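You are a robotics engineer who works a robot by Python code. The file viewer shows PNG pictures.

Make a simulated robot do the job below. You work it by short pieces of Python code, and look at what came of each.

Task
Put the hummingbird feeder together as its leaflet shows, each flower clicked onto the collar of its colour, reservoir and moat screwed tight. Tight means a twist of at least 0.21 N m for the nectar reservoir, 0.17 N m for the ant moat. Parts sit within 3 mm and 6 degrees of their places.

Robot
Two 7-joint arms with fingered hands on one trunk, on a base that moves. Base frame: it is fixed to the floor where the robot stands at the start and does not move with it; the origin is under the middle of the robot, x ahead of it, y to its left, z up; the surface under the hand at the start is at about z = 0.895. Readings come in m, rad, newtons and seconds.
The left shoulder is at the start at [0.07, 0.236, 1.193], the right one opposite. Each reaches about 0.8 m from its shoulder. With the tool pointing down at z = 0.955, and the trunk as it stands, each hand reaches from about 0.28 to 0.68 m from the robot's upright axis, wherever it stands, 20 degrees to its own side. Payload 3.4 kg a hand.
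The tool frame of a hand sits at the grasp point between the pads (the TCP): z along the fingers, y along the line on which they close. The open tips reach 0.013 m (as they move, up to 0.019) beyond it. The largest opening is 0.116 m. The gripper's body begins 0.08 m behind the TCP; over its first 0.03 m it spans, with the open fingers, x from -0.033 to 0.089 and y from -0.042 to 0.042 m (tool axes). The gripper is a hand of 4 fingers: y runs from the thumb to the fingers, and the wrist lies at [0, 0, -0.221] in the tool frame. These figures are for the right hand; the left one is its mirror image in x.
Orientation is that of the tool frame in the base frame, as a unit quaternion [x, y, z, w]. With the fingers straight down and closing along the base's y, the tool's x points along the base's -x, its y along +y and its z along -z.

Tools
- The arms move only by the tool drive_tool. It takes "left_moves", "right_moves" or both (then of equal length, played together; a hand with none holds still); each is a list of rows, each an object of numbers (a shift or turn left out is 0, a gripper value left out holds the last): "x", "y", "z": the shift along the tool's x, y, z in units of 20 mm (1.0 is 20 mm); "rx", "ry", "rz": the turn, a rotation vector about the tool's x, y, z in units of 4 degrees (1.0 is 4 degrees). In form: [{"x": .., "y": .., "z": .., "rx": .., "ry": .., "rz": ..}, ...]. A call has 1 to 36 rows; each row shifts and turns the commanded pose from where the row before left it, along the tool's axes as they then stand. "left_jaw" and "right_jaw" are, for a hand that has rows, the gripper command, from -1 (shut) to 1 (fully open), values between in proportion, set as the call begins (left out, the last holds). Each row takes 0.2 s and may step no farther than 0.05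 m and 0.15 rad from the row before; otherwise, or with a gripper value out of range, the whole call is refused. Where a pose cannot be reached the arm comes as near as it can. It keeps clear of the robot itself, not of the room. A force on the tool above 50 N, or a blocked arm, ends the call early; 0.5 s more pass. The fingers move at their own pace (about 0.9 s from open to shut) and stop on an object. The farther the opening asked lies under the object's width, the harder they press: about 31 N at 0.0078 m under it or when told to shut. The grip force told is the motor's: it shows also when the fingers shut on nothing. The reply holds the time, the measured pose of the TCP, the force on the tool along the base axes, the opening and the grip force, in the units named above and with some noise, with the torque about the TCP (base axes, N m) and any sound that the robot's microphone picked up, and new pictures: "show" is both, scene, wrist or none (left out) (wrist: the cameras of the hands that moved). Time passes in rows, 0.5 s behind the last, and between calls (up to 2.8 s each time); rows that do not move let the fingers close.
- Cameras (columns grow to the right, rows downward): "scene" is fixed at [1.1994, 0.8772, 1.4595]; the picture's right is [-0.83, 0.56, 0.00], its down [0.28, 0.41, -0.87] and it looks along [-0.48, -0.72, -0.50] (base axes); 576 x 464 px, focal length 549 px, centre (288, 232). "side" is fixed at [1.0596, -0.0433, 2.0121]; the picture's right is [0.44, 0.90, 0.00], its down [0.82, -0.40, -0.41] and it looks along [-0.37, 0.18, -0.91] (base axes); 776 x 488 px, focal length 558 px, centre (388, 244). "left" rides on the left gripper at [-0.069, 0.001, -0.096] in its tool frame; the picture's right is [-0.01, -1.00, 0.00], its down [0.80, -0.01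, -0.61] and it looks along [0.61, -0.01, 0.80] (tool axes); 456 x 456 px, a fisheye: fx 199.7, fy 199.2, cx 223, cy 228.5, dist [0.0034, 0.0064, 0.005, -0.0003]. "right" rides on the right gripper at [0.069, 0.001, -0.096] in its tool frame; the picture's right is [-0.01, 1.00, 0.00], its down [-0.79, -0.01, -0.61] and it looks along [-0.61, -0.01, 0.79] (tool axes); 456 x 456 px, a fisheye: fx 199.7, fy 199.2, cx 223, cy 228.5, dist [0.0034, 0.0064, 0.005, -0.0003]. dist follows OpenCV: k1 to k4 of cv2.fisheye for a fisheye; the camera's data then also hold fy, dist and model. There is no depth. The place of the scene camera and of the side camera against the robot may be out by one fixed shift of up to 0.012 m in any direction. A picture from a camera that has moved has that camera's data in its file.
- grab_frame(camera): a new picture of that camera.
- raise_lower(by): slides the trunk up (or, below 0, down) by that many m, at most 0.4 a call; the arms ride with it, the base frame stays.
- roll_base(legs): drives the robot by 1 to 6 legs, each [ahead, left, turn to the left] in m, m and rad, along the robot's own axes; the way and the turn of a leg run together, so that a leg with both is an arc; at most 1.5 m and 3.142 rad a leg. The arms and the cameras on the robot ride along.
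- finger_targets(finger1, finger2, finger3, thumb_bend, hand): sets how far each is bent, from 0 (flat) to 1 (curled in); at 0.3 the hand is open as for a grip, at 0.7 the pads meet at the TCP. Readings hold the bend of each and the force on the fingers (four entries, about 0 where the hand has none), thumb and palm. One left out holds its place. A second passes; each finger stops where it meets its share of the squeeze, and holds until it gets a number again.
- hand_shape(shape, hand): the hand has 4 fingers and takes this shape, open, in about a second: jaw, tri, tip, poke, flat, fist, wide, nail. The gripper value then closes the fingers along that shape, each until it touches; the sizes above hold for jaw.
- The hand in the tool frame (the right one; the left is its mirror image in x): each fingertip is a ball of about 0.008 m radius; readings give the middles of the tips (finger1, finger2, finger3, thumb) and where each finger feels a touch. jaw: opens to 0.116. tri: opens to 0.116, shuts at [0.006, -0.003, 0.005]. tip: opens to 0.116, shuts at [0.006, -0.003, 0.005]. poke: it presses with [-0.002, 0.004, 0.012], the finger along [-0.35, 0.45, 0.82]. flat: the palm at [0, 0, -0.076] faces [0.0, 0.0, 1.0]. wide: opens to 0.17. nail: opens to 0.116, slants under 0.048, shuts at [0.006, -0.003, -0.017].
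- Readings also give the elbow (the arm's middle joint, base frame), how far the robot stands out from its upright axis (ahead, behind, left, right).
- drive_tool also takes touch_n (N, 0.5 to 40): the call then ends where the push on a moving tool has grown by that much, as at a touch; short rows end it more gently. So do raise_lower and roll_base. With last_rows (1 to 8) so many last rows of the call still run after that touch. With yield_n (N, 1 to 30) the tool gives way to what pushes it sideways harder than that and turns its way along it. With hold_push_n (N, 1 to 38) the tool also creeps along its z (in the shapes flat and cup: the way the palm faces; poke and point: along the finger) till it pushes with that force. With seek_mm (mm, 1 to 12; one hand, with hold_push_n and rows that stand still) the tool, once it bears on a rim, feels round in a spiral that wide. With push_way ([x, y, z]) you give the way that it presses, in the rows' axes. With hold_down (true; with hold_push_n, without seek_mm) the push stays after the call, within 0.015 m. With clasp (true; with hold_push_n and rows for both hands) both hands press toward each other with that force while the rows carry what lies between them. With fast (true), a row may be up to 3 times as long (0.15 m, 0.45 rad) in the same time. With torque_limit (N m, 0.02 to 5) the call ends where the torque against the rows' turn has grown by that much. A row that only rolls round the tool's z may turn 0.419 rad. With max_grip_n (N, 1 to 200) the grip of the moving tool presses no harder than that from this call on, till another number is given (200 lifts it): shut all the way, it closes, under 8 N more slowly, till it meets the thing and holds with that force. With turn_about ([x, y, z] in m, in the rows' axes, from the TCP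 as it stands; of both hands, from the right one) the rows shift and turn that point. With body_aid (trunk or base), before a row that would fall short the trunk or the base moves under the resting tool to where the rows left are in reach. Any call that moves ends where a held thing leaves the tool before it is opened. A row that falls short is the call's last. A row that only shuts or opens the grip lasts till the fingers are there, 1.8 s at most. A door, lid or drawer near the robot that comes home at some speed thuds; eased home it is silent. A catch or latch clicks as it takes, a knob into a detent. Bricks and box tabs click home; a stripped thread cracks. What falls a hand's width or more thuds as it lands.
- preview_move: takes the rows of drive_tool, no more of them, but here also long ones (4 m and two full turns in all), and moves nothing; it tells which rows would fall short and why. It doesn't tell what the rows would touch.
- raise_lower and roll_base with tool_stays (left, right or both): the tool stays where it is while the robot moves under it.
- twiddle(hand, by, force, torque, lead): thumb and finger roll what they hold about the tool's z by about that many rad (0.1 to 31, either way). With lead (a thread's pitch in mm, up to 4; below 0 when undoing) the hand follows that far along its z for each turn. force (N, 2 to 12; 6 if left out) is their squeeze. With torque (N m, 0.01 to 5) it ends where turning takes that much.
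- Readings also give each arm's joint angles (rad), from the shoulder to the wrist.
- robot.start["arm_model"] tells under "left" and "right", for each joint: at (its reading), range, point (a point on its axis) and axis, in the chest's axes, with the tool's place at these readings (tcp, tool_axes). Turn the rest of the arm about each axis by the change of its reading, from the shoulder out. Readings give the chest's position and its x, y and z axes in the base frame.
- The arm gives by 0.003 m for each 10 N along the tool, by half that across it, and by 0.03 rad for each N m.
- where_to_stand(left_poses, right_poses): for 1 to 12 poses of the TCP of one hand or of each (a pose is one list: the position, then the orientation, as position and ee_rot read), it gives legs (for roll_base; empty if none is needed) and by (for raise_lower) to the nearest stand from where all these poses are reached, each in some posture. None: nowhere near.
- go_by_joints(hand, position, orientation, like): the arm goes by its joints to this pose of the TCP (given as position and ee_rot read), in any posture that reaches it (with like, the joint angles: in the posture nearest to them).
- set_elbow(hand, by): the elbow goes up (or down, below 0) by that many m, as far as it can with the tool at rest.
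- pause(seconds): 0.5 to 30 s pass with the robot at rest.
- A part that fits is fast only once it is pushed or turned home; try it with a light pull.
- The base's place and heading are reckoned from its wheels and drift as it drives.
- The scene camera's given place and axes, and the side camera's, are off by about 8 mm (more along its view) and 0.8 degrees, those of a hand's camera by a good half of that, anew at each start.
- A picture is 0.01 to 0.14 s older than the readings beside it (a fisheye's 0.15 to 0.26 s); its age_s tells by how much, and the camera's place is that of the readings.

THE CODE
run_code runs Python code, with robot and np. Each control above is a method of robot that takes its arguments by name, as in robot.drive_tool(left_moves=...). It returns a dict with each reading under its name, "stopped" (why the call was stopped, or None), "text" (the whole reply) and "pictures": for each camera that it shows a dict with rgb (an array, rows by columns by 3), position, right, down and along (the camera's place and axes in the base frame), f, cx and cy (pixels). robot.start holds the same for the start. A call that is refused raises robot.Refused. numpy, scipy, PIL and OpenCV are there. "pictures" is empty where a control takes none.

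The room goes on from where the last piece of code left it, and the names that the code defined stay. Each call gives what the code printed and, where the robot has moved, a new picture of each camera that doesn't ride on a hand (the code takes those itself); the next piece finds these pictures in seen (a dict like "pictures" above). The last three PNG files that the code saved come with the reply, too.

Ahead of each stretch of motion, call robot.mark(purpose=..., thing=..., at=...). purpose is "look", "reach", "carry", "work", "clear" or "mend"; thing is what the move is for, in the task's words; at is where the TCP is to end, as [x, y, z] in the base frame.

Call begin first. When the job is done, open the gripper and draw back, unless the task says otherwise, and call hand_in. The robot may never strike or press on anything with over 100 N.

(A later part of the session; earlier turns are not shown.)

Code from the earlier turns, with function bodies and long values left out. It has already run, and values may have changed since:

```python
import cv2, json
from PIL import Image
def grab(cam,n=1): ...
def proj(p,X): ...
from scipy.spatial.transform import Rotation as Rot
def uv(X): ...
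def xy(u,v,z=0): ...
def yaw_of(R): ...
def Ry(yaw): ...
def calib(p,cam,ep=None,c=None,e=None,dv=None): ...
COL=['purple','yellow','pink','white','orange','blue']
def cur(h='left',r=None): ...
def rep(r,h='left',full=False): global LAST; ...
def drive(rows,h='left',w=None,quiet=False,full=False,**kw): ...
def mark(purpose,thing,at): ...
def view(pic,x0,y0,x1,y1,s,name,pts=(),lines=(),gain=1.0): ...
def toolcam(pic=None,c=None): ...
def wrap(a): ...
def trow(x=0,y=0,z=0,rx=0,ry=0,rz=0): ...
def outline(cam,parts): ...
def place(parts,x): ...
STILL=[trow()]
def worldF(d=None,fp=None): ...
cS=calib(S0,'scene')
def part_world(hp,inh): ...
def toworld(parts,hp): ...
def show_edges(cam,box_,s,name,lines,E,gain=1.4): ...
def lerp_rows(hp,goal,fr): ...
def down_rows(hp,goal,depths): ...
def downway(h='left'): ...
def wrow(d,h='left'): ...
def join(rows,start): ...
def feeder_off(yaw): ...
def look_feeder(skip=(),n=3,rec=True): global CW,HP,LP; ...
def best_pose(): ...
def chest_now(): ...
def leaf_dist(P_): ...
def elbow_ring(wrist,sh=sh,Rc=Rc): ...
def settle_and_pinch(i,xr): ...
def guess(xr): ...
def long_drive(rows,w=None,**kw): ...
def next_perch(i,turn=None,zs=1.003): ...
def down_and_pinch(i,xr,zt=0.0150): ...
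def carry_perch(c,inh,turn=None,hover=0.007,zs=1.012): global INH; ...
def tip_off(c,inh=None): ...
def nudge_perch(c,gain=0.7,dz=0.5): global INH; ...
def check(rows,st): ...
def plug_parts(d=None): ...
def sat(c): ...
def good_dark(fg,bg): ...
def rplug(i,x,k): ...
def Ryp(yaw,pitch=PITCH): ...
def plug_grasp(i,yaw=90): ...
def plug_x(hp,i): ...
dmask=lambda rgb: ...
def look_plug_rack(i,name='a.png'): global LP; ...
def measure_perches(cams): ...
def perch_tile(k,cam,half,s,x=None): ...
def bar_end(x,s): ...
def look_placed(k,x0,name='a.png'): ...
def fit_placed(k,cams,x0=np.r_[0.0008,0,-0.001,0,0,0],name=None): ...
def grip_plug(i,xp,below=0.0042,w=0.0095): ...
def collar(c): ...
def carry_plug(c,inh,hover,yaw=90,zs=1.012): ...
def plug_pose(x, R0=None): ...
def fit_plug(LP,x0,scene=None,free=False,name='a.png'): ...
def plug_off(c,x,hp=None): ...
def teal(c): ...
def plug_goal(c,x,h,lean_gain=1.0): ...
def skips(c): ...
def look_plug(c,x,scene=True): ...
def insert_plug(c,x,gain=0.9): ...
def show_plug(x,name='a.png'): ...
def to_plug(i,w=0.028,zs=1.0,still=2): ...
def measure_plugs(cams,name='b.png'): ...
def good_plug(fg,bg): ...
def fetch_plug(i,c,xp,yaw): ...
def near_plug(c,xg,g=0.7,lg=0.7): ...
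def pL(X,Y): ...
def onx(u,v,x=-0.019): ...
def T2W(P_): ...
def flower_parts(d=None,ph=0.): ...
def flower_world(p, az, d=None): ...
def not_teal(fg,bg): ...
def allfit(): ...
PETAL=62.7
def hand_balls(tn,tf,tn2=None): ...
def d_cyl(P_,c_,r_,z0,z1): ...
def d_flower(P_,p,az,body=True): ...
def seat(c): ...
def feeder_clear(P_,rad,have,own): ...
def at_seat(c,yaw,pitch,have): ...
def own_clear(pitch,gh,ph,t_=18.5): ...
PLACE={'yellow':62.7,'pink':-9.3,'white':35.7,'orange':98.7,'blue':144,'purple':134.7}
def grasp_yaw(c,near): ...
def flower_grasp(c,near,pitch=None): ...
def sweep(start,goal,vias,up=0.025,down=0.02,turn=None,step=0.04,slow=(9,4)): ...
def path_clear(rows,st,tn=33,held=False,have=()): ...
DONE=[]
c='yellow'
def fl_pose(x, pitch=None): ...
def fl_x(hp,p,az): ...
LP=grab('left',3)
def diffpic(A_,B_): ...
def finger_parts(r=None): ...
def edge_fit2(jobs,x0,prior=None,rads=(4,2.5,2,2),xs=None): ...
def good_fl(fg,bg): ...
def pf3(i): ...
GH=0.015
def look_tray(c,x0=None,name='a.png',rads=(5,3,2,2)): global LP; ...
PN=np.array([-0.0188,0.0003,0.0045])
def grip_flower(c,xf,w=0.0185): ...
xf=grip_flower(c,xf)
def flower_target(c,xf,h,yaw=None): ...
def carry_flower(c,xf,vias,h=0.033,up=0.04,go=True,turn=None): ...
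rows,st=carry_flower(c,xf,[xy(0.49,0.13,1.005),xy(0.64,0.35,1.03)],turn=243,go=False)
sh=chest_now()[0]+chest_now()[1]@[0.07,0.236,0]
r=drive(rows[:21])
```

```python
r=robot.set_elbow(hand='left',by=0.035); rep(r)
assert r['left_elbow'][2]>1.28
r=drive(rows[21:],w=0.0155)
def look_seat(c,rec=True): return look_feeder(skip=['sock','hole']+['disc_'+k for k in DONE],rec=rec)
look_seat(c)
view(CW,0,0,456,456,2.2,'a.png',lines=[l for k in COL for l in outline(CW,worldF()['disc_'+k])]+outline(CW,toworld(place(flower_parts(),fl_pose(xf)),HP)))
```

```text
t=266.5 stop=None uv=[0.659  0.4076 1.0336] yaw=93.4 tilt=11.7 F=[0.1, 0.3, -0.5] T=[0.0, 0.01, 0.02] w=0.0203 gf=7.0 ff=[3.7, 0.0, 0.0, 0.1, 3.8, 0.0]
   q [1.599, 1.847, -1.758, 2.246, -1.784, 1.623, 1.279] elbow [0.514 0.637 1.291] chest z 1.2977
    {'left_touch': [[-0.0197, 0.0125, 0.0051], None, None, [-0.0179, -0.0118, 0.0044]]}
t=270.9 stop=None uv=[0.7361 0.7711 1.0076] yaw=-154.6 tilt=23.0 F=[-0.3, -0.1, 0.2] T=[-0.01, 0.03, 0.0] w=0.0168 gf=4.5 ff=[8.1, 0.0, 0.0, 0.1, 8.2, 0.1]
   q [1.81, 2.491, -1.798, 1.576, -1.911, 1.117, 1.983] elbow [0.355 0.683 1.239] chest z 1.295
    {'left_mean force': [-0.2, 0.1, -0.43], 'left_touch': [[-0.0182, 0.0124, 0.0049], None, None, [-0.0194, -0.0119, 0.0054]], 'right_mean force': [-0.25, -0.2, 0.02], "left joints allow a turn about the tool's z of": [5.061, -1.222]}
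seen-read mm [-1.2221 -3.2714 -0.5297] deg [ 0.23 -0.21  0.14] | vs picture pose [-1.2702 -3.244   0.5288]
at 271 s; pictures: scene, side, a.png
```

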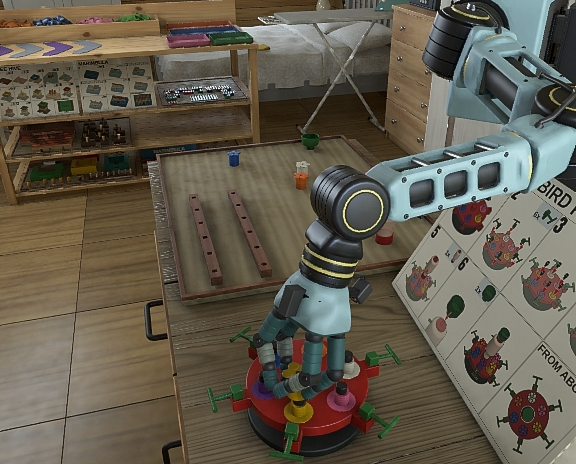

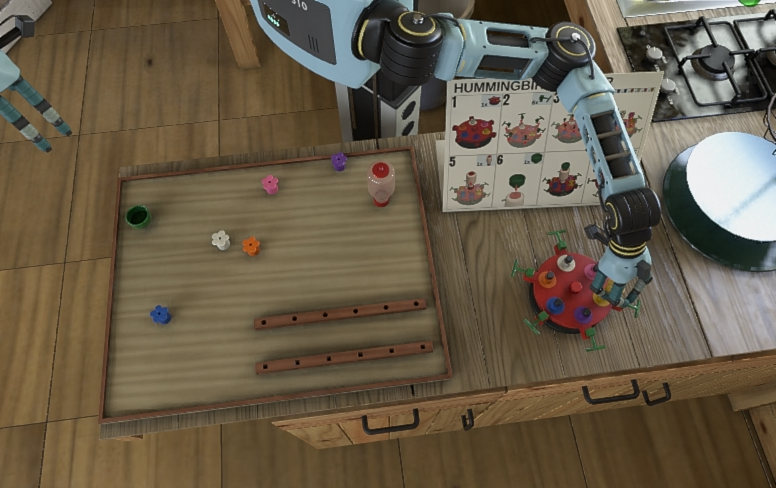

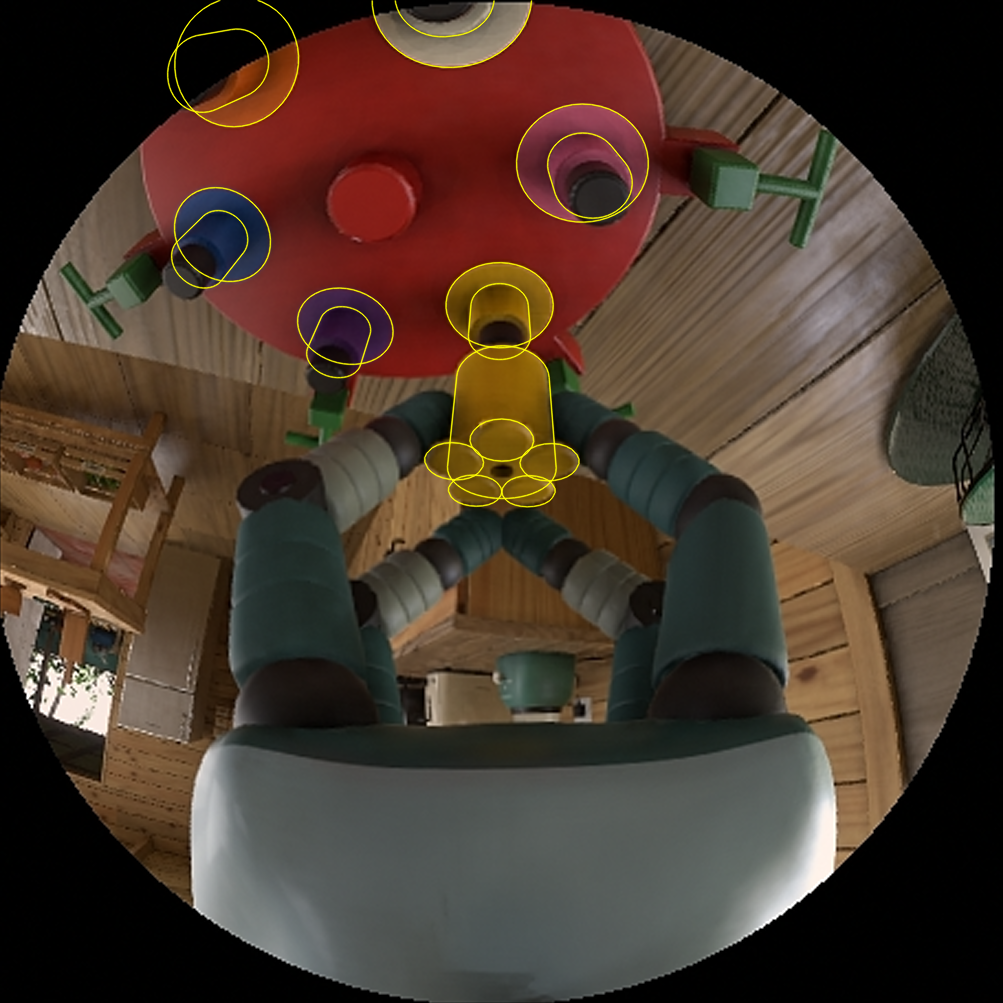

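```python
r=robot.set_elbow(hand='left',by=0.05); rep(r)
S=calib(grab('scene',8),'scene'); D=calib(grab('side',4),'side')
def patch_shift(A_,B_,x0,y0,x1,y1):
    a=A_['rgb'][y0:y1,x0:x1].mean(-1).astype('f4'); b=B_['rgb'][y0:y1,x0:x1].mean(-1).astype('f4')
    Wm=np.eye(2,3,dtype='f4'); cc,Wm=cv2.findTransformECC(a,b,Wm,cv2.MOTION_TRANSLATION,(3,60,1e-5),None,3); return Wm[:,2].round(2),round(cc,3)
print('leaflet shift px',patch_shift(cS,S,420,240,570,440))
look_seat(c)
def fit_flower(LP,x0,scene=None,name='a.png',rads=(3,2,2),box_=(185,120,270,240)):
    t=toolcam(LP); pf=lambda x:place(flower_parts(),fl_pose(x)); fp=finger_parts()
    jobs=[(t,pf,good_fl,fp)]
    if scene is not None: jobs.append((scene,lambda x:toworld(pf(x),(HP[0]+x[6:9],HP[1])),good_fl,toworld(fp,HP)))
    def pr(x):
        pin=x[:3]+Rot.from_rotvec(fl_pose(x)[3:]).apply([0,0,-GH])
        return np.r_[(pin-PN)/[0.002,0.002,0.001],x[3:5]/0.07,x[6:9]/0.0004]
    x,E,med,sd=edge_fit2(jobs,np.r_[x0[:6],0,0,0],prior=pr,rads=rads,xs=np.r_[[1e-3]*3,[.03]*3,[1e-3]*3])
    print('flower',(x[:3]*1000).round(2),np.degrees(x[3:5]).round(1),round(np.degrees(x[5])%72,1),(x[6:]*1000).round(2),'med',round(med,3),[len(e) for e in E],'sd',(sd[:3]*1000).round(2),np.degrees(sd[3:6]).round(1))
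    if name:
        F=worldF(); col=[HP[1].inv().apply(V_-HP[0]) for V_ in F['disc_'+c]]
        a=show_edges(t,box_,8,None,outline(t,pf(x)+col),E[0],gain=1.4)
        if scene is not None:
            q=proj(scene,HP[0]+HP[1].apply(x[:3])).round().astype(int); b=show_edges(scene,(q[0]-25,q[1]-32,q[0]+25,q[1]+28),16,None,outline(scene,jobs[1][1](x)+F['disc_'+c]),E[1],gain=1.4); a=np.hstack([a,b])
        Image.fromarray(a).save(name)
    return x[:6]
def flower_off(c,x,hp=None):
    hp=hp or HP; pp,pR=part_world(hp,fl_pose(x)); R=Ry(yaw_of(hp[1])); a=R.inv().apply(pR.apply([0,0,1])); o=R.inv().apply(pp-seat(c))*1000
    e=uv(pR.apply([1,0,0])); pe=(np.degrees(np.arctan2(e[1],e[0]))-PETAL+36)%72-36
    print('rim from seat (ahead, side, down) mm',o.round(2),'lean deg',np.degrees(a[:2]).round(1),'petal error',round(pe,1)); return o,np.degrees(a[:2]),pe
xg=fit_flower(LP,xf); flower_off(c,xg)
q=proj(S,seat(c)).round().astype(int); view(S,q[0]-40,q[1]-50,q[0]+40,q[1]+20,12,'b.png',lines=outline(S,toworld(place(flower_parts(),fl_pose(xg)),HP)),gain=1.4)
```

```text
t=272.1 stop=None uv=[0.7372 0.772  1.0068] yaw=-154.5 tilt=23.0 F=[-0.9, 0.4, -0.9] T=[0.0, -0.03, -0.01] w=0.0171 gf=5.5 ff=[6.3, 0.1, 0.0, 0.0, 6.3, 0.0]
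   q [1.576, 2.445, -1.817, 1.574, -1.747, 0.956, 2.032] elbow [0.363 0.692 1.284] chest z 1.2925
    {'left_touch': [[-0.0191, 0.0133, 0.0047], None, None, [-0.0197, -0.0119, 0.005]]}
leaflet shift px (array([ 0.11, -0.04], dtype=float32), 0.997)
seen-read mm [-1.5045 -3.2277 -0.6767] deg [ 0.3  -0.14  0.13] | vs picture pose [-1.4131 -2.3715 -0.5715]
flower [-24.8    0.31  17.74] [-0.7  1.1] 36.3 [0. 0. 0.] med 0.108 [124] sd [0.07 0.05 0.12] [0.3 0.3 0.4]
rim from seat (ahead, side, down) mm [  1.6   -0.41 -34.32] lean deg [0.3 1. ] petal error -1.5
at 272 s; pictures: scene, side, a.png, b.png
```

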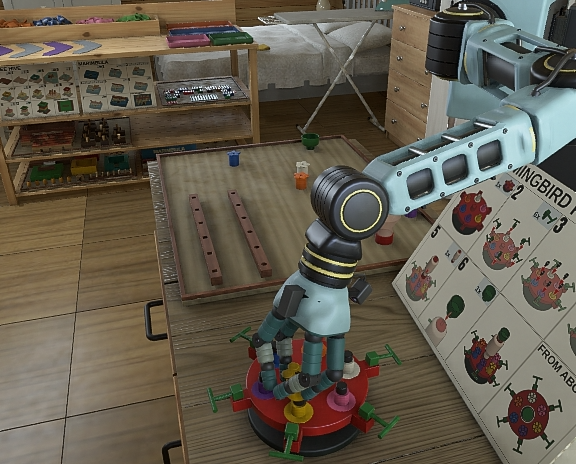

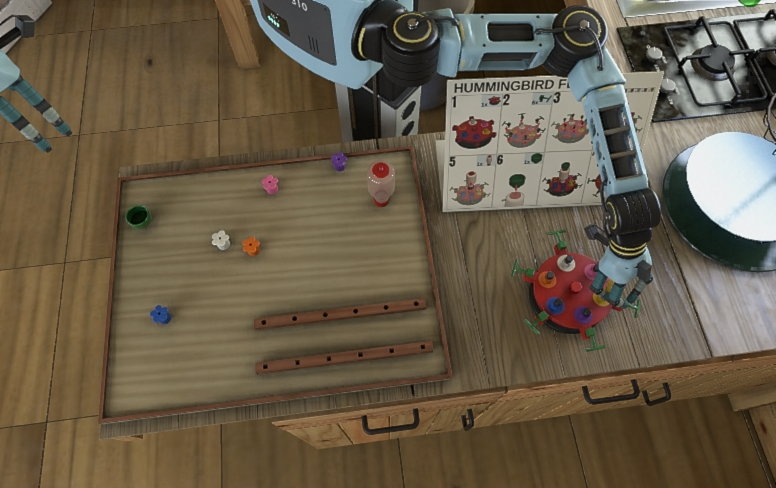

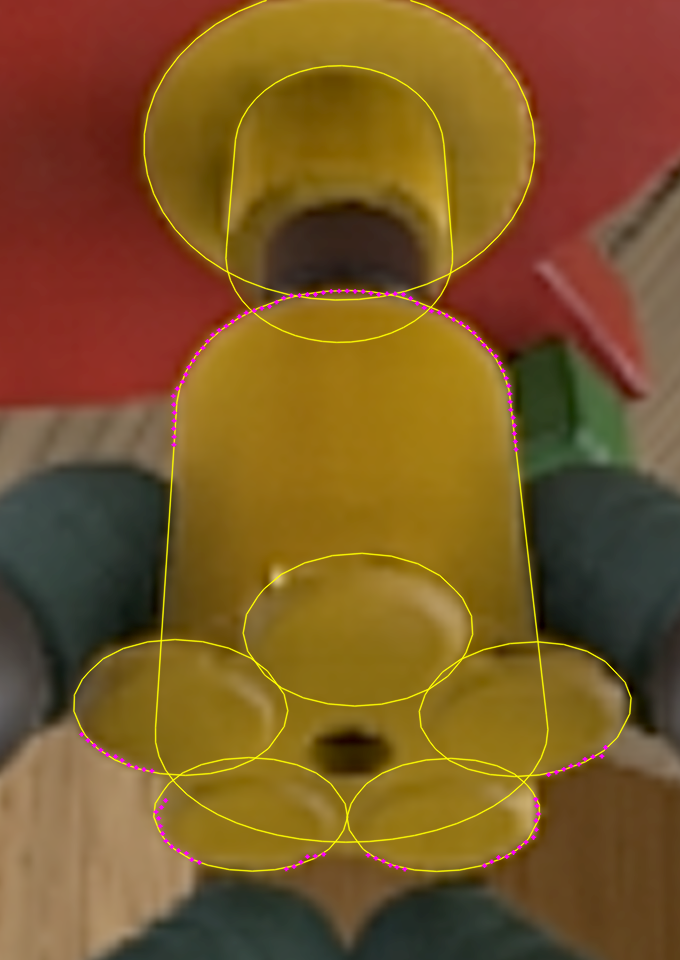

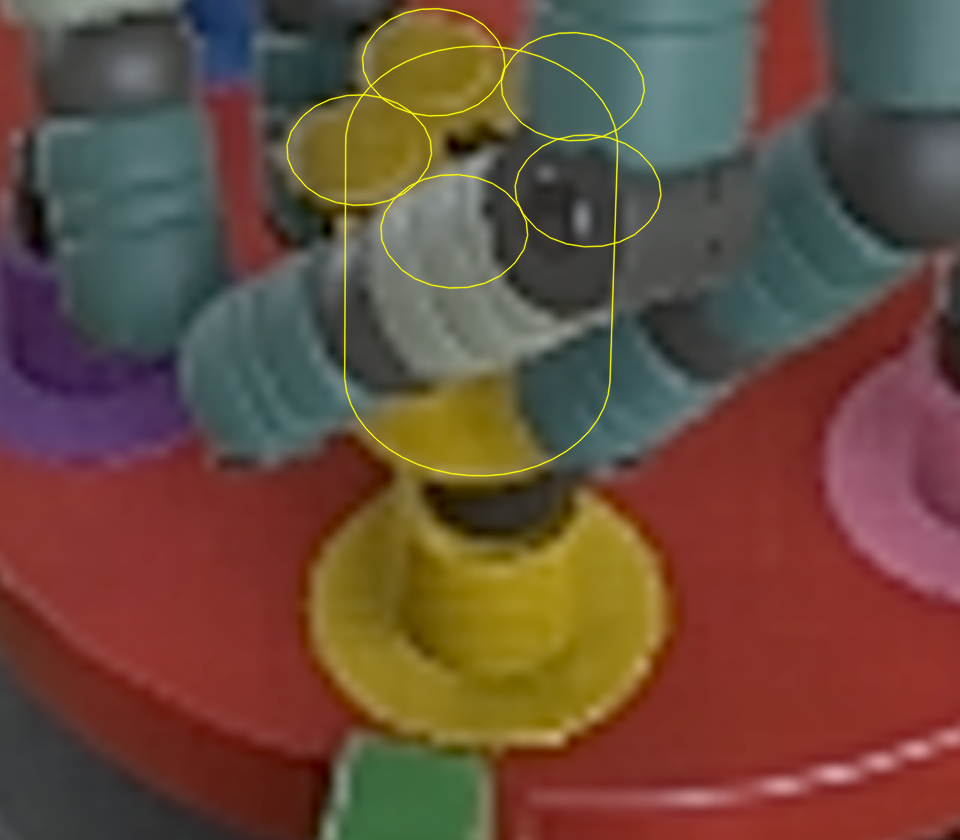

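```python
def flower_goal(c,x,h,lg=0.7,pg=0.7):
    pp,pR=part_world(HP,fl_pose(x)); ax=pR.apply([0,0,1]); w=np.cross(ax,[0,0,-1])*lg
    e=uv(pR.apply([1,0,0])); pe=(np.degrees(np.arctan2(e[1],e[0]))-PETAL+36)%72-36
    R=Rot.from_euler('z',-pe*pg,degrees=True)*Rot.from_rotvec(w)*HP[1]
    return seat(c)+[0,0,h]-R.apply(x[:3]),R
goal=flower_goal(c,xg,0.0195)
r=drive(lerp_rows(HP,goal,[(.7,.15),(1,.45),(1,.8),(1,1)])+STILL*2,w=0.0,max_grip_n=20); print(r['left_fingertips'])
look_seat(c); xg=fit_flower(LP,xg); flower_off(c,xg)
```

```text
t=273.9 stop=None uv=[0.7352 0.7688 0.9926] yaw=-153.9 tilt=22.7 F=[0.1, -0.6, -1.0] T=[0.0, 0.0, -0.02] w=0.017 gf=20.3 ff=[20.0, 0.0, 0.0, 0.0, 20.1, 0.0]
   q [1.578, 2.433, -1.866, 1.578, -1.782, 0.925, 2.082] elbow [0.364 0.692 1.282] chest z 1.2925
    {'left_mean force': [-0.02, 0.17, -0.31], 'left_touch': [[-0.0184, 0.0124, 0.0047], None, None, [-0.0195, -0.0116, 0.0042]], 'right_mean force': [0.02, 0.08, 0.23], "left joints allow a turn about the tool's z of": [5.061, -1.047]}
[[-0.0183, 0.0175, 0.0048], [0.019, 0.0046, -0.0005], [0.0187, -0.0049, 0.001], [-0.0191, -0.0167, 0.0042]]
seen-read mm [-1.7447 -3.4245 -1.0266] deg [ 0.38 -0.18  0.09] | vs picture pose [-1.5589 -4.1302 -0.0642]
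flower [-24.55   0.41  17.52] [-0.3  1.4] 35.6 [0. 0. 0.] med 0.172 [118] sd [0.1  0.07 0.15] [0.3 0.3 0.5]
rim from seat (ahead, side, down) mm [ -1.13   0.18 -19.24] lean deg [ 0.5 -0.2] petal error 0.1
at 274 s; pictures: scene, side, a.png
```

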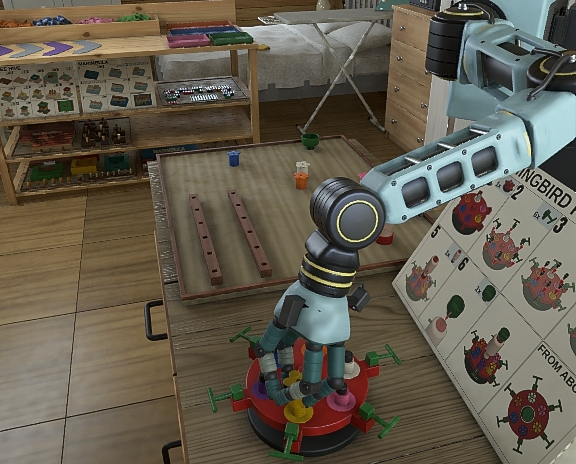

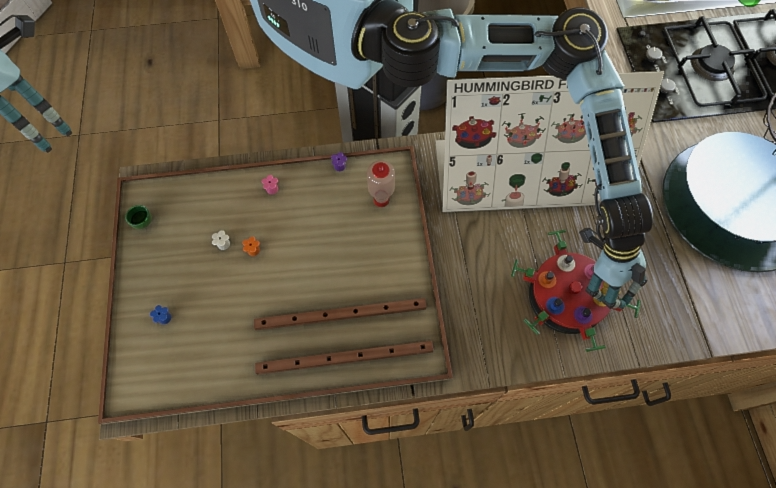

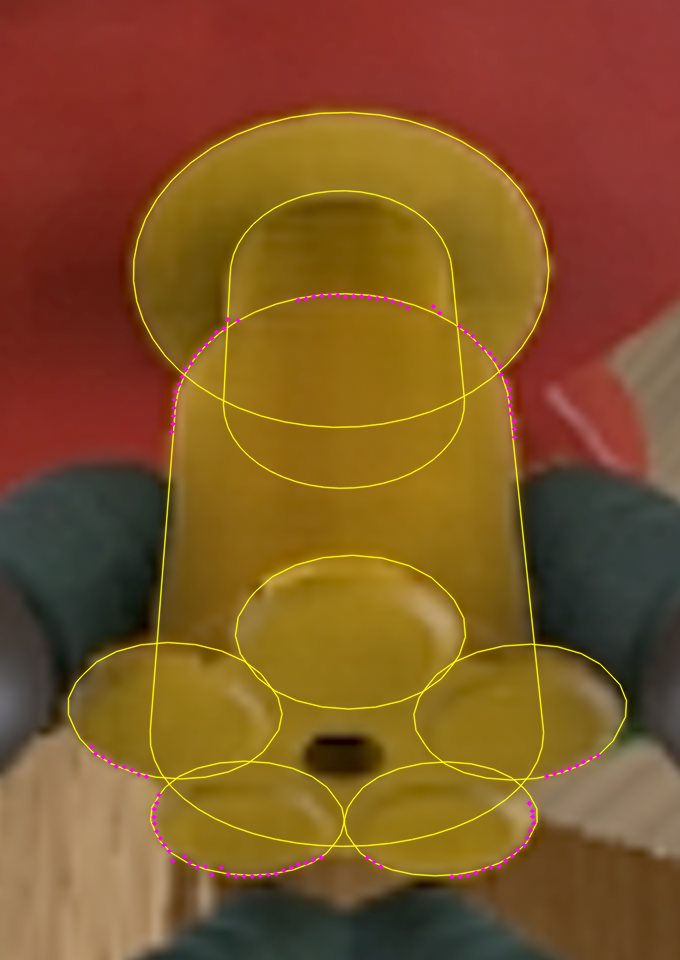

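```python
def slide_flower(c,x,gain=0.85,to=0.0):
    goal=flower_goal(c,x,0,0,0); d=goal[0]-HP[0]; goal=(HP[0]+d*[gain,gain,1],goal[1]); h0=-d[2]*1000
    ds=[max(h0-0.6,17.6),17.0,15.8,14.2,12,9.5,7,5,3.5,2.3,1.2,0.3]; ds=[a for a in ds if a>=to]
    mark('work',c+' flower',goal[0]); r=drive(down_rows(HP,goal,ds)+STILL,touch_n=4)
    look_seat(c,rec=False); return r
r=slide_flower(c,xg); flower_off(c,xg); x2=fit_flower(LP,xg,rads=(2,2)); flower_off(c,x2)
```

```text
t=277.2 stop=stopped in row 13 (left hand): the force on the tool changed by as much as was asked; the commanded pose now lies on the row's line, as far along as the tool got uv=[0.7358 0.7704 0.9743] yaw=-153.9 tilt=22.7 F=[-1.0, 1.6, -0.2] T=[0.02, 0.01, 0.0] w=0.0171 gf=19.9 ff=[21.1, 0.1, 0.0, 0.0, 22.0, 0.0]
   q [1.595, 2.412, -1.92, 1.552, -1.792, 0.883, 2.091] elbow [0.371 0.691 1.278] chest z 1.2924
    {'left_touch': [[-0.0182, 0.0134, 0.0038], None, None, [-0.0187, -0.0119, 0.004]], "left joints allow a turn about the tool's z of": [5.061, -1.047], 'stopped in row 13 (left hand)': "the force on the tool changed by as much as was asked; the commanded pose now lies on the row's line, as far along as the tool got"}
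seen-read mm [-1.8271 -4.5076 -0.8564] deg [ 0.35 -0.29  0.13] | vs picture pose [-2.0311 -4.5477 -0.8728]
rim from seat (ahead, side, down) mm [-0.38  0.74 -2.09] lean deg [ 0.5 -0.2] petal error 0.0
flower [-24.88   0.22  16.87] [-0.9  0.9] 36.3 [0. 0. 0.] med 0.134 [101] sd [0.1  0.08 0.15] [0.3 0.4 0.5]
rim from seat (ahead, side, down) mm [-0.94  0.55 -2.56] lean deg [0.  0.4] petal error -0.6
at 277 s; pictures: scene, side, a.png
```

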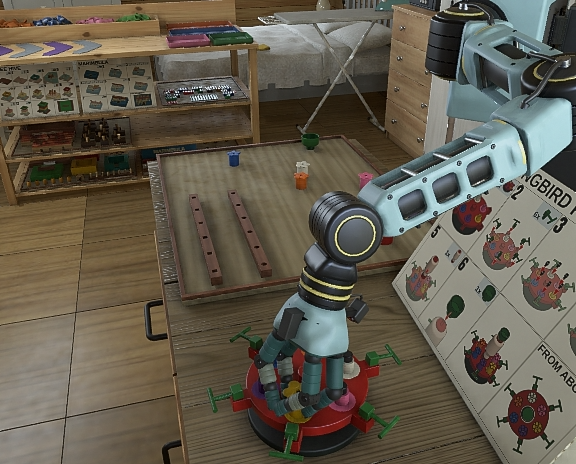

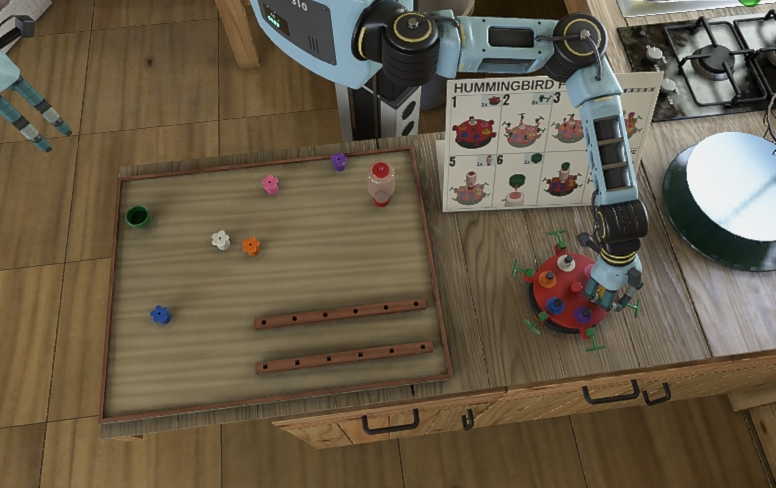

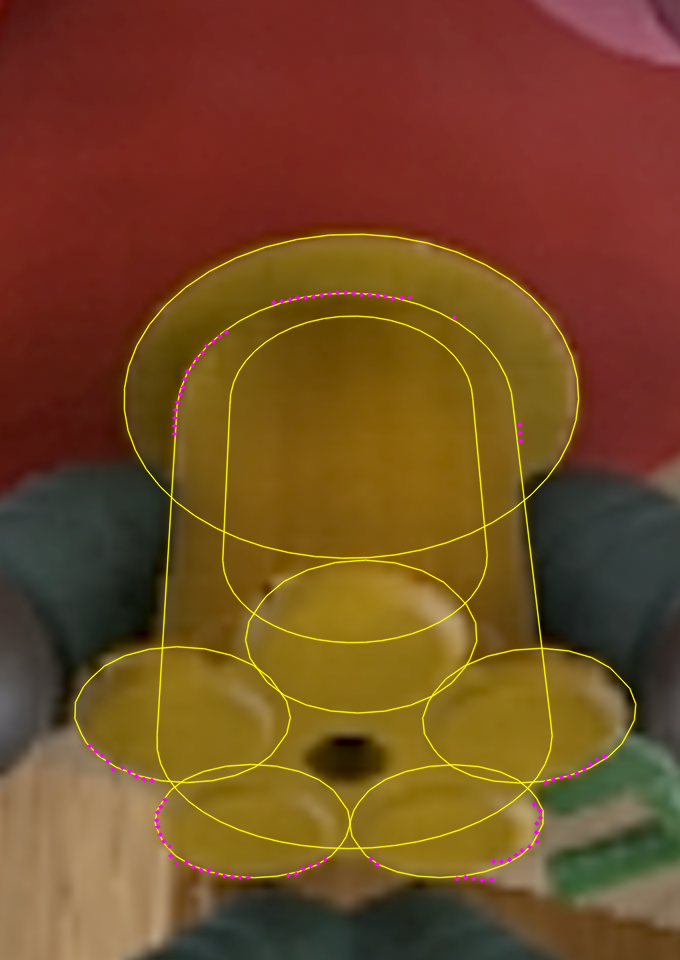

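```python
r=drive([wrow([-0.2,0.4,-0.3])]+STILL*4,hold_push_n=12,push_way=[float(a) for a in downway()])
print([l for l in r['text'].split('\n') if not l.startswith(('left_','right_'))])
look_seat(c,rec=False); flower_off(c,xg); x2=fit_flower(LP,xg,rads=(2,2)); flower_off(c,x2)
```

```text
t=278.9 stop=None uv=[0.7366 0.7689 0.9723] yaw=-154.0 tilt=22.7 F=[2.3, 3.0, 12.3] T=[0.04, 0.1, -0.09] w=0.017 gf=20.1 ff=[22.0, 0.1, 0.0, 0.0, 24.3, 0.0]
   q [1.599, 2.405, -1.93, 1.541, -1.791, 0.876, 2.086] elbow [0.374 0.692 1.276] chest z 1.2936
    {'left_mean force': [2.35, 1.62, 10.15], 'left_touch': [[-0.019, 0.013, 0.004], None, None, [-0.0196, -0.0117, 0.0036]], 'right_mean force': [-0.1, -0.04, 0.04], "left joints allow a turn about the tool's z of": [5.061, -1.047], 'heard': 'snap'}
['time: 278.9', "left joints allow a turn about the tool's z of: [5.061, -1.047]", 'trunk travel left (down, up): [-0.8, 0.14]', 'robot x, y, heading: [0.2263, 0.2413, -1.159]', 'stands out: [0.609, 0.263, 0.787, 0.316]', 'chest position: [0.225, 0.2423, 1.2936]', 'chest axes: [[0.3967, -0.9179, -0.0009], [0.9179, 0.3968, -0.0004], [0.0007, -0.0006, 1.0]]', 'heard: snap']
seen-read mm [-1.6476 -3.0449 -1.0797] deg [ 0.28 -0.27  0.13] | vs picture pose [-0.8506 -3.4686 -1.1722]
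rim from seat (ahead, side, down) mm [-0.29  0.42  0.06] lean deg [ 0.5 -0.2] petal error -0.0
flower [-24.17   0.09  16.63] [-0.7  0.8] 36.0 [0. 0. 0.] med 0.117 [110] sd [0.08 0.06 0.14] [0.2 0.4 0.4]
rim from seat (ahead, side, down) mm [-0.3   0.11 -0.92] lean deg [-0.1  0.2] petal error -0.4
at 279 s; pictures: scene, side, a.png
```

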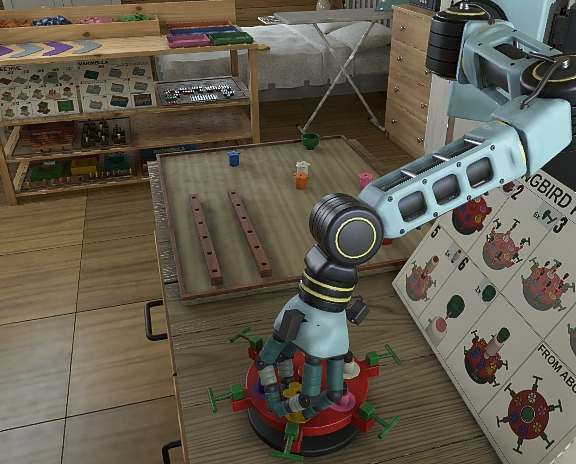

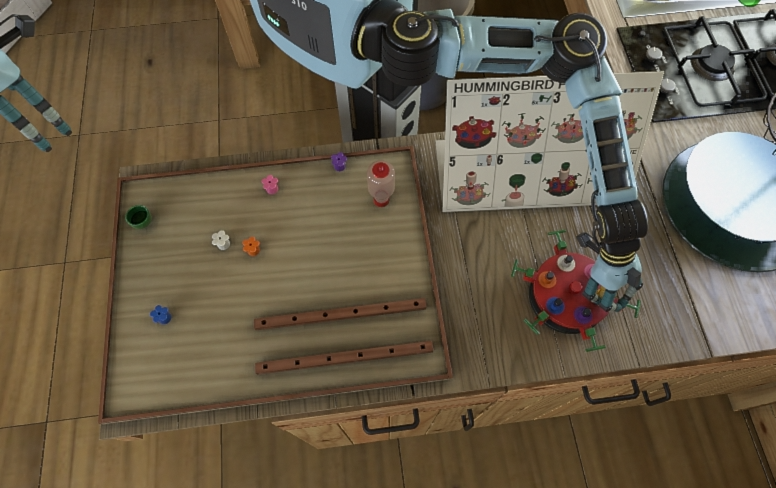

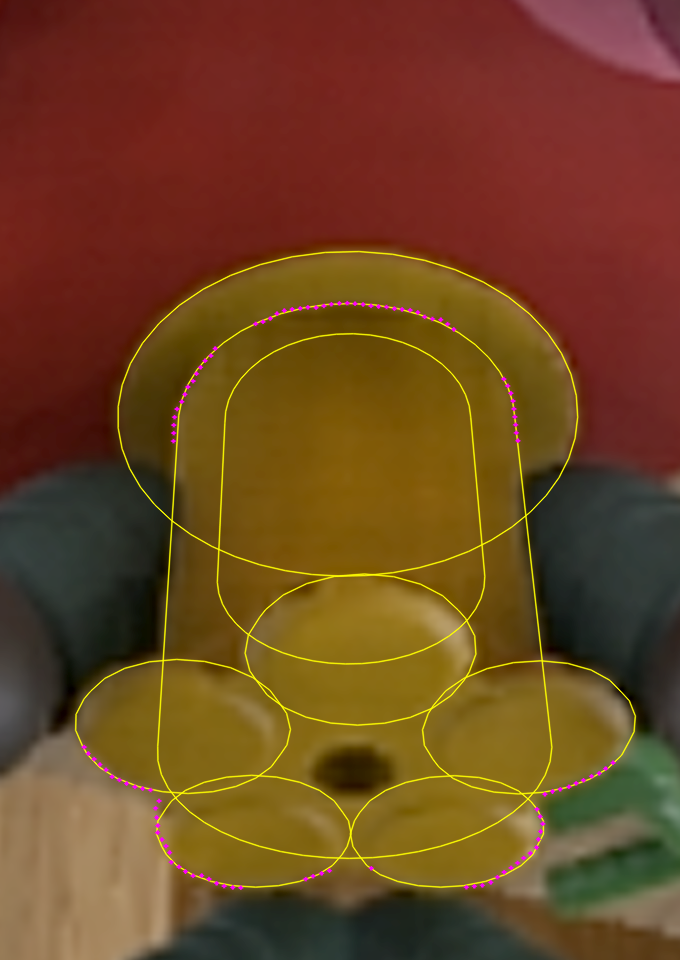

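```python
z0=cur()[0][2]
mark('work','yellow flower',cur()[0]+[0,0,0.001])
r=drive([wrow([0,0,0.6]),wrow([0,0,0.6])]+STILL*2)
print((cur()[0][2]-z0)*1000)
```

```text
t=280.3 stop=None uv=[0.7366 0.7689 0.9726] yaw=-154.0 tilt=22.9 F=[3.6, 1.7, 8.2] T=[-0.02, 0.08, -0.06] w=0.017 gf=20.5 ff=[21.9, 0.0, 0.0, 0.0, 23.3, 0.0]
   q [1.595, 2.409, -1.927, 1.548, -1.791, 0.874, 2.089] elbow [0.372 0.69  1.278] chest z 1.2936
    {'left_mean force': [3.92, 2.37, 8.28], 'left_touch': [[-0.0189, 0.0125, 0.0046], None, None, [-0.0183, -0.0118, 0.0046]], 'right_mean force': [0.44, 0.1, -0.14], "left joints allow a turn about the tool's z of": [5.061, -1.047]}
0.29999999999996696
at 280 s; pictures: scene, side
```

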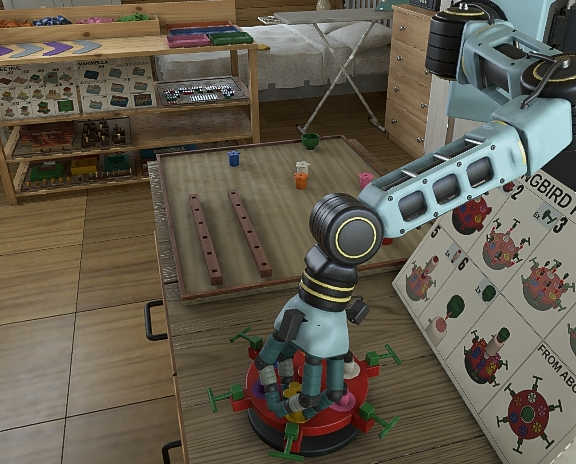

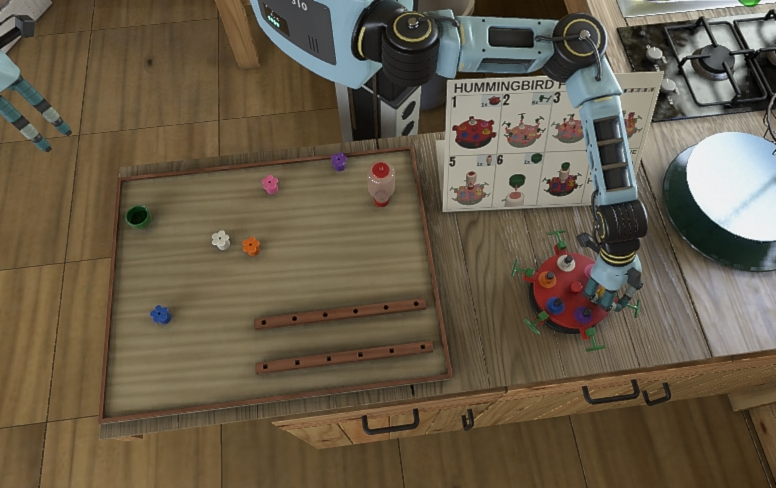

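```python
r=drive([wrow([0.4,0.25,1.6]),wrow([0.2,0.1,1.5])]+STILL*2)
print((cur()[0][2]-z0)*1000)
look_seat(c,rec=False); x2=fit_flower(LP,x2,rads=(2,2)); flower_off(c,x2)
```

```text
t=281.8 stop=None uv=[0.7368 0.7694 0.9717] yaw=-154.0 tilt=22.7 F=[-0.3, 1.5, 2.2] T=[0.01, 0.03, -0.06] w=0.0171 gf=20.3 ff=[21.4, 0.1, 0.0, 0.1, 21.9, 0.0]
   q [1.593, 2.409, -1.923, 1.548, -1.789, 0.876, 2.089] elbow [0.372 0.69  1.278] chest z 1.2936
    {'left_mean force': [0.19, 0.58, 1.73], 'left_touch': [[-0.0193, 0.0124, 0.0038], None, None, [-0.0195, -0.0119, 0.0042]], 'right_mean force': [-0.12, -0.09, 0.15], "left joints allow a turn about the tool's z of": [5.061, -1.047]}
-0.6000000000000449
seen-read mm [-2.049  -3.5709 -0.0233] deg [ 0.38 -0.25  0.18] | vs picture pose [-1.6801 -4.1846 -0.7903]
flower [-25.14   0.26  16.67] [-1.2  0.8] 35.8 [0. 0. 0.] med 0.128 [116] sd [0.08 0.05 0.13] [0.3 0.4 0.5]
rim from seat (ahead, side, down) mm [-0.84  0.19 -1.62] lean deg [-0.1  0.6] petal error -0.1
at 282 s; pictures: scene, side, a.png
```

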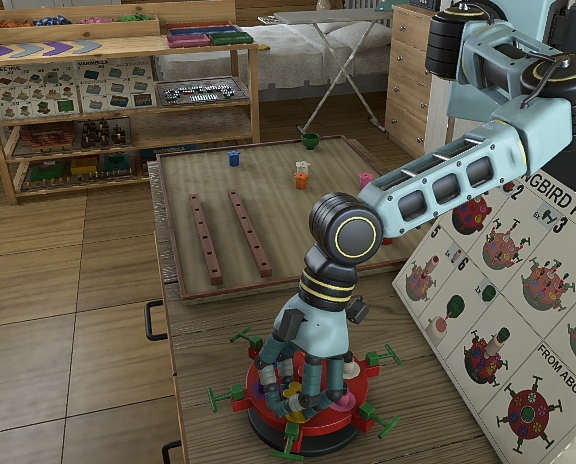

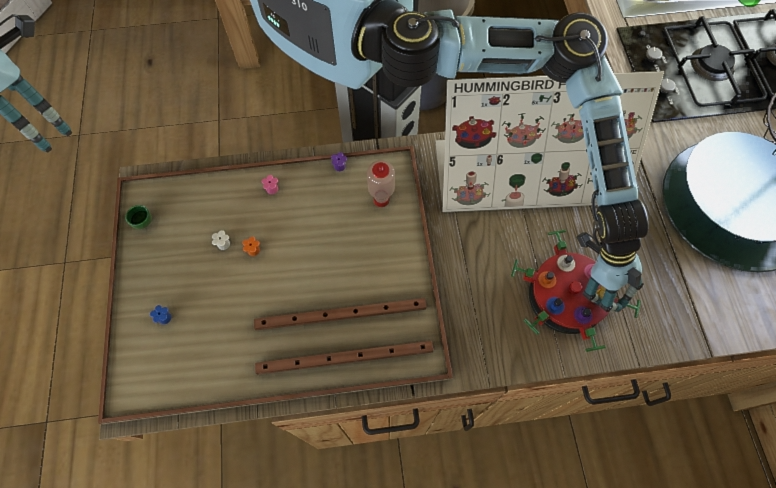

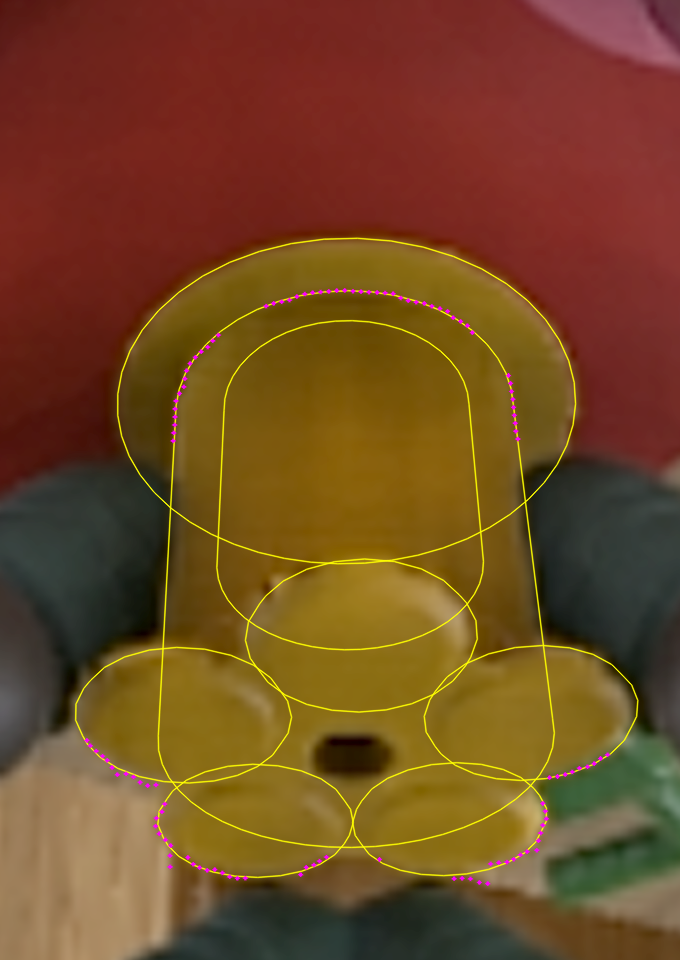

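```python
r=drive([wrow([0,0.1,1.1]),wrow([0,0,1.0])]+STILL*2)
look_seat(c,rec=False); x2=fit_flower(LP,x2,rads=(2,2),name=None); flower_off(c,x2)
```

```text
t=283.2 stop=None uv=[0.735  0.7697 0.9761] yaw=-154.0 tilt=22.9 F=[-3.0, -0.4, -5.9] T=[0.03, -0.05, -0.04] w=0.0172 gf=19.7 ff=[20.8, 0.0, 0.0, 0.0, 20.6, 0.0]
   q [1.59, 2.41, -1.92, 1.552, -1.791, 0.876, 2.091] elbow [0.371 0.688 1.279] chest z 1.2923
    {'left_mean force': [-1.8, -0.04, -4.63], 'left_touch': [[-0.0191, 0.013, 0.0036], None, None, [-0.0203, -0.0119, 0.0042]], 'right_mean force': [0.07, -0.01, -0.29], "left joints allow a turn about the tool's z of": [5.061, -1.047]}
seen-read mm [-1.2096 -2.7061 -1.3568] deg [ 0.4  -0.18  0.19] | vs picture pose [-2.1477 -2.3477  0.1944]
flower [-25.84   0.28  16.84] [-0.8  0.8] 34.7 [0. 0. 0.] med 0.146 [119] sd [0.1  0.05 0.14] [0.3 0.4 0.7]
rim from seat (ahead, side, down) mm [-1.01  0.18 -1.91] lean deg [-0.1  0.2] petal error 1.0
at 283 s; pictures: scene, side
```

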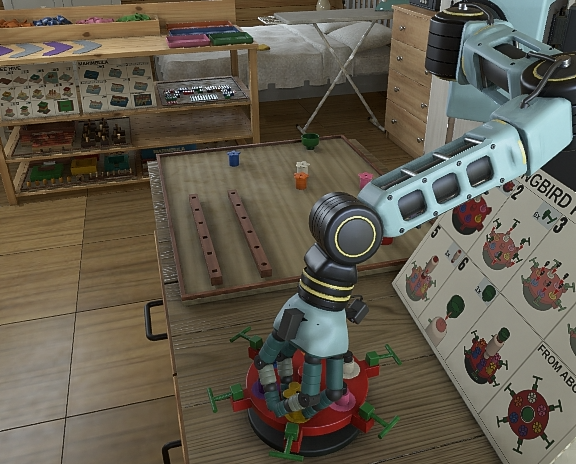

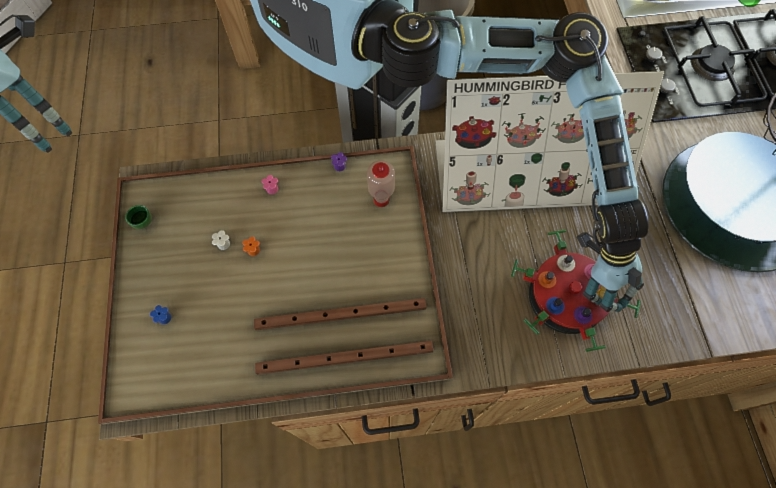

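```python
def to_flower(c,near,vias,turn=None,w=0.040,go=True,prev=None):
    g=flower_grasp(c,near); hv=(g[0]+[0,0,0.034],g[1]); st=best_pose()
    last=hv[0]+0.16*(vias[-1]-hv[0]); last[2]=hv[0][2]+0.03
    rows=STILL*2+sweep(st,hv,list(vias)+[last],up=0.032,down=0.016,turn=turn)+STILL*2
    print(len(rows),'rows; yaw',round(yaw_of(g[1]),1)); check(rows+[trow(*g[1].inv().apply([0,0,-34]))],st); path_clear(rows,st,tn=w*500+8,have=DONE)
    if not go: return rows,st
    mark('reach',c+' flower',g[0]); long_drive(rows,w=w); return look_tray(c)
DONE.append('yellow'); c='pink'
xf=to_flower(c,31,[xy(0.715,0.66,1.03),xy(0.62,0.33,1.03)],turn=-175)
def measure_flowers(cams,name='b.png'):
    ls=[]
    for k in DONE:
        def pf(x): return toworld(place(flower_parts(),np.r_[0,0,0,x[3:6]]),(seat(k)+x[:3],Ry(PETAL+180)))
        others=[V_ for j in DONE if j!=k for V_ in flower_world(seat(j),PETAL)]
        jobs=[]
        for cam in cams:
            hide=[V_ for j in DONE if j!=k and np.linalg.norm(seat(j)-cam['position'])<np.linalg.norm(seat(k)-cam['position']) for V_ in flower_world(seat(j),PETAL)]
            jobs.append((cam,pf,good_fl,hide))
        x,E,med,sd=edge_fit2(jobs,np.r_[0,0,0.0005,0,0,0],prior=lambda x:x/np.r_[.002,.002,.002,.05,.05,.2],rads=(2,2,2),xs=np.r_[[1e-3]*3,[.03]*3])
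        print(k,'off mm',(uv(x[:3])*1000).round(2),'deg',np.degrees(x[3:]).round(1),[len(e) for e in E]); ls+=outline(cams[0],pf(x))
    view(cams[0],240,315,375,430,9,name,lines=ls,gain=1.4)
measure_flowers([calib(grab('scene',6),'scene'),calib(grab('side',6),'side')])
```

```text
35 rows; yaw 31.5
clearance (reservoir, tray flowers, feeder): [(367, 524, 4), (367, 524, 4), (368, 524, 3), (371, 526, 2), (375, 529, 8), (377, 530, 14), (365, 521, 17), (344, 502, 27), (321, 483, 36), (299, 463, 50), (277, 444, 48), (255, 419, 62), (231, 391, 69), (205, 365, 83), (181, 342, 106), (160, 320, 134), (142, 300, 164), (126, 281, 194), (111, 253, 217), (96, 227, 233), (82, 201, 249), (70, 179, 267), (62, 152, 287), (63, 123, 308), (72, 104, 332), (77, 85, 359), (88, 63, 387), (108, 45, 417), (128, 31, 441), (138, 27, 453), (138, 21, 452), (138, 16, 451), (138, 12, 450), (138, 12, 450), (138, 12, 450)]
t=292.9 stop=None uv=[0.3538 0.0998 0.9675] yaw=31.7 tilt=24.0 F=[-0.4, -0.2, 0.0] T=[0.01, -0.01, -0.02] w=0.0403 gf=0.0 ff=[0.0, 0.1, 0.1, 0.1, 0.0, 0.1]
   q [1.208, 0.771, -1.663, 2.244, -1.868, 1.068, 1.262] elbow [0.613 0.388 1.213] chest z 1.2923
    {'left_mean force': [0.37, -0.21, -0.08], 'right_mean force': [-0.11, 0.03, 0.06], "left joints allow a turn about the tool's z of": [4.363, -1.745]}
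expected [-38.5   2.6  49. ] 36.1 seen [-36.56   3.44  49.37] [-0.1  0.2] 36.3 med 0.149 181
yellow off mm [ 0.28 -0.46  1.25] deg [-0.9 -1.  -0.6] [94, 49]
at 293 s; pictures: scene, side, a.png, b.png
```

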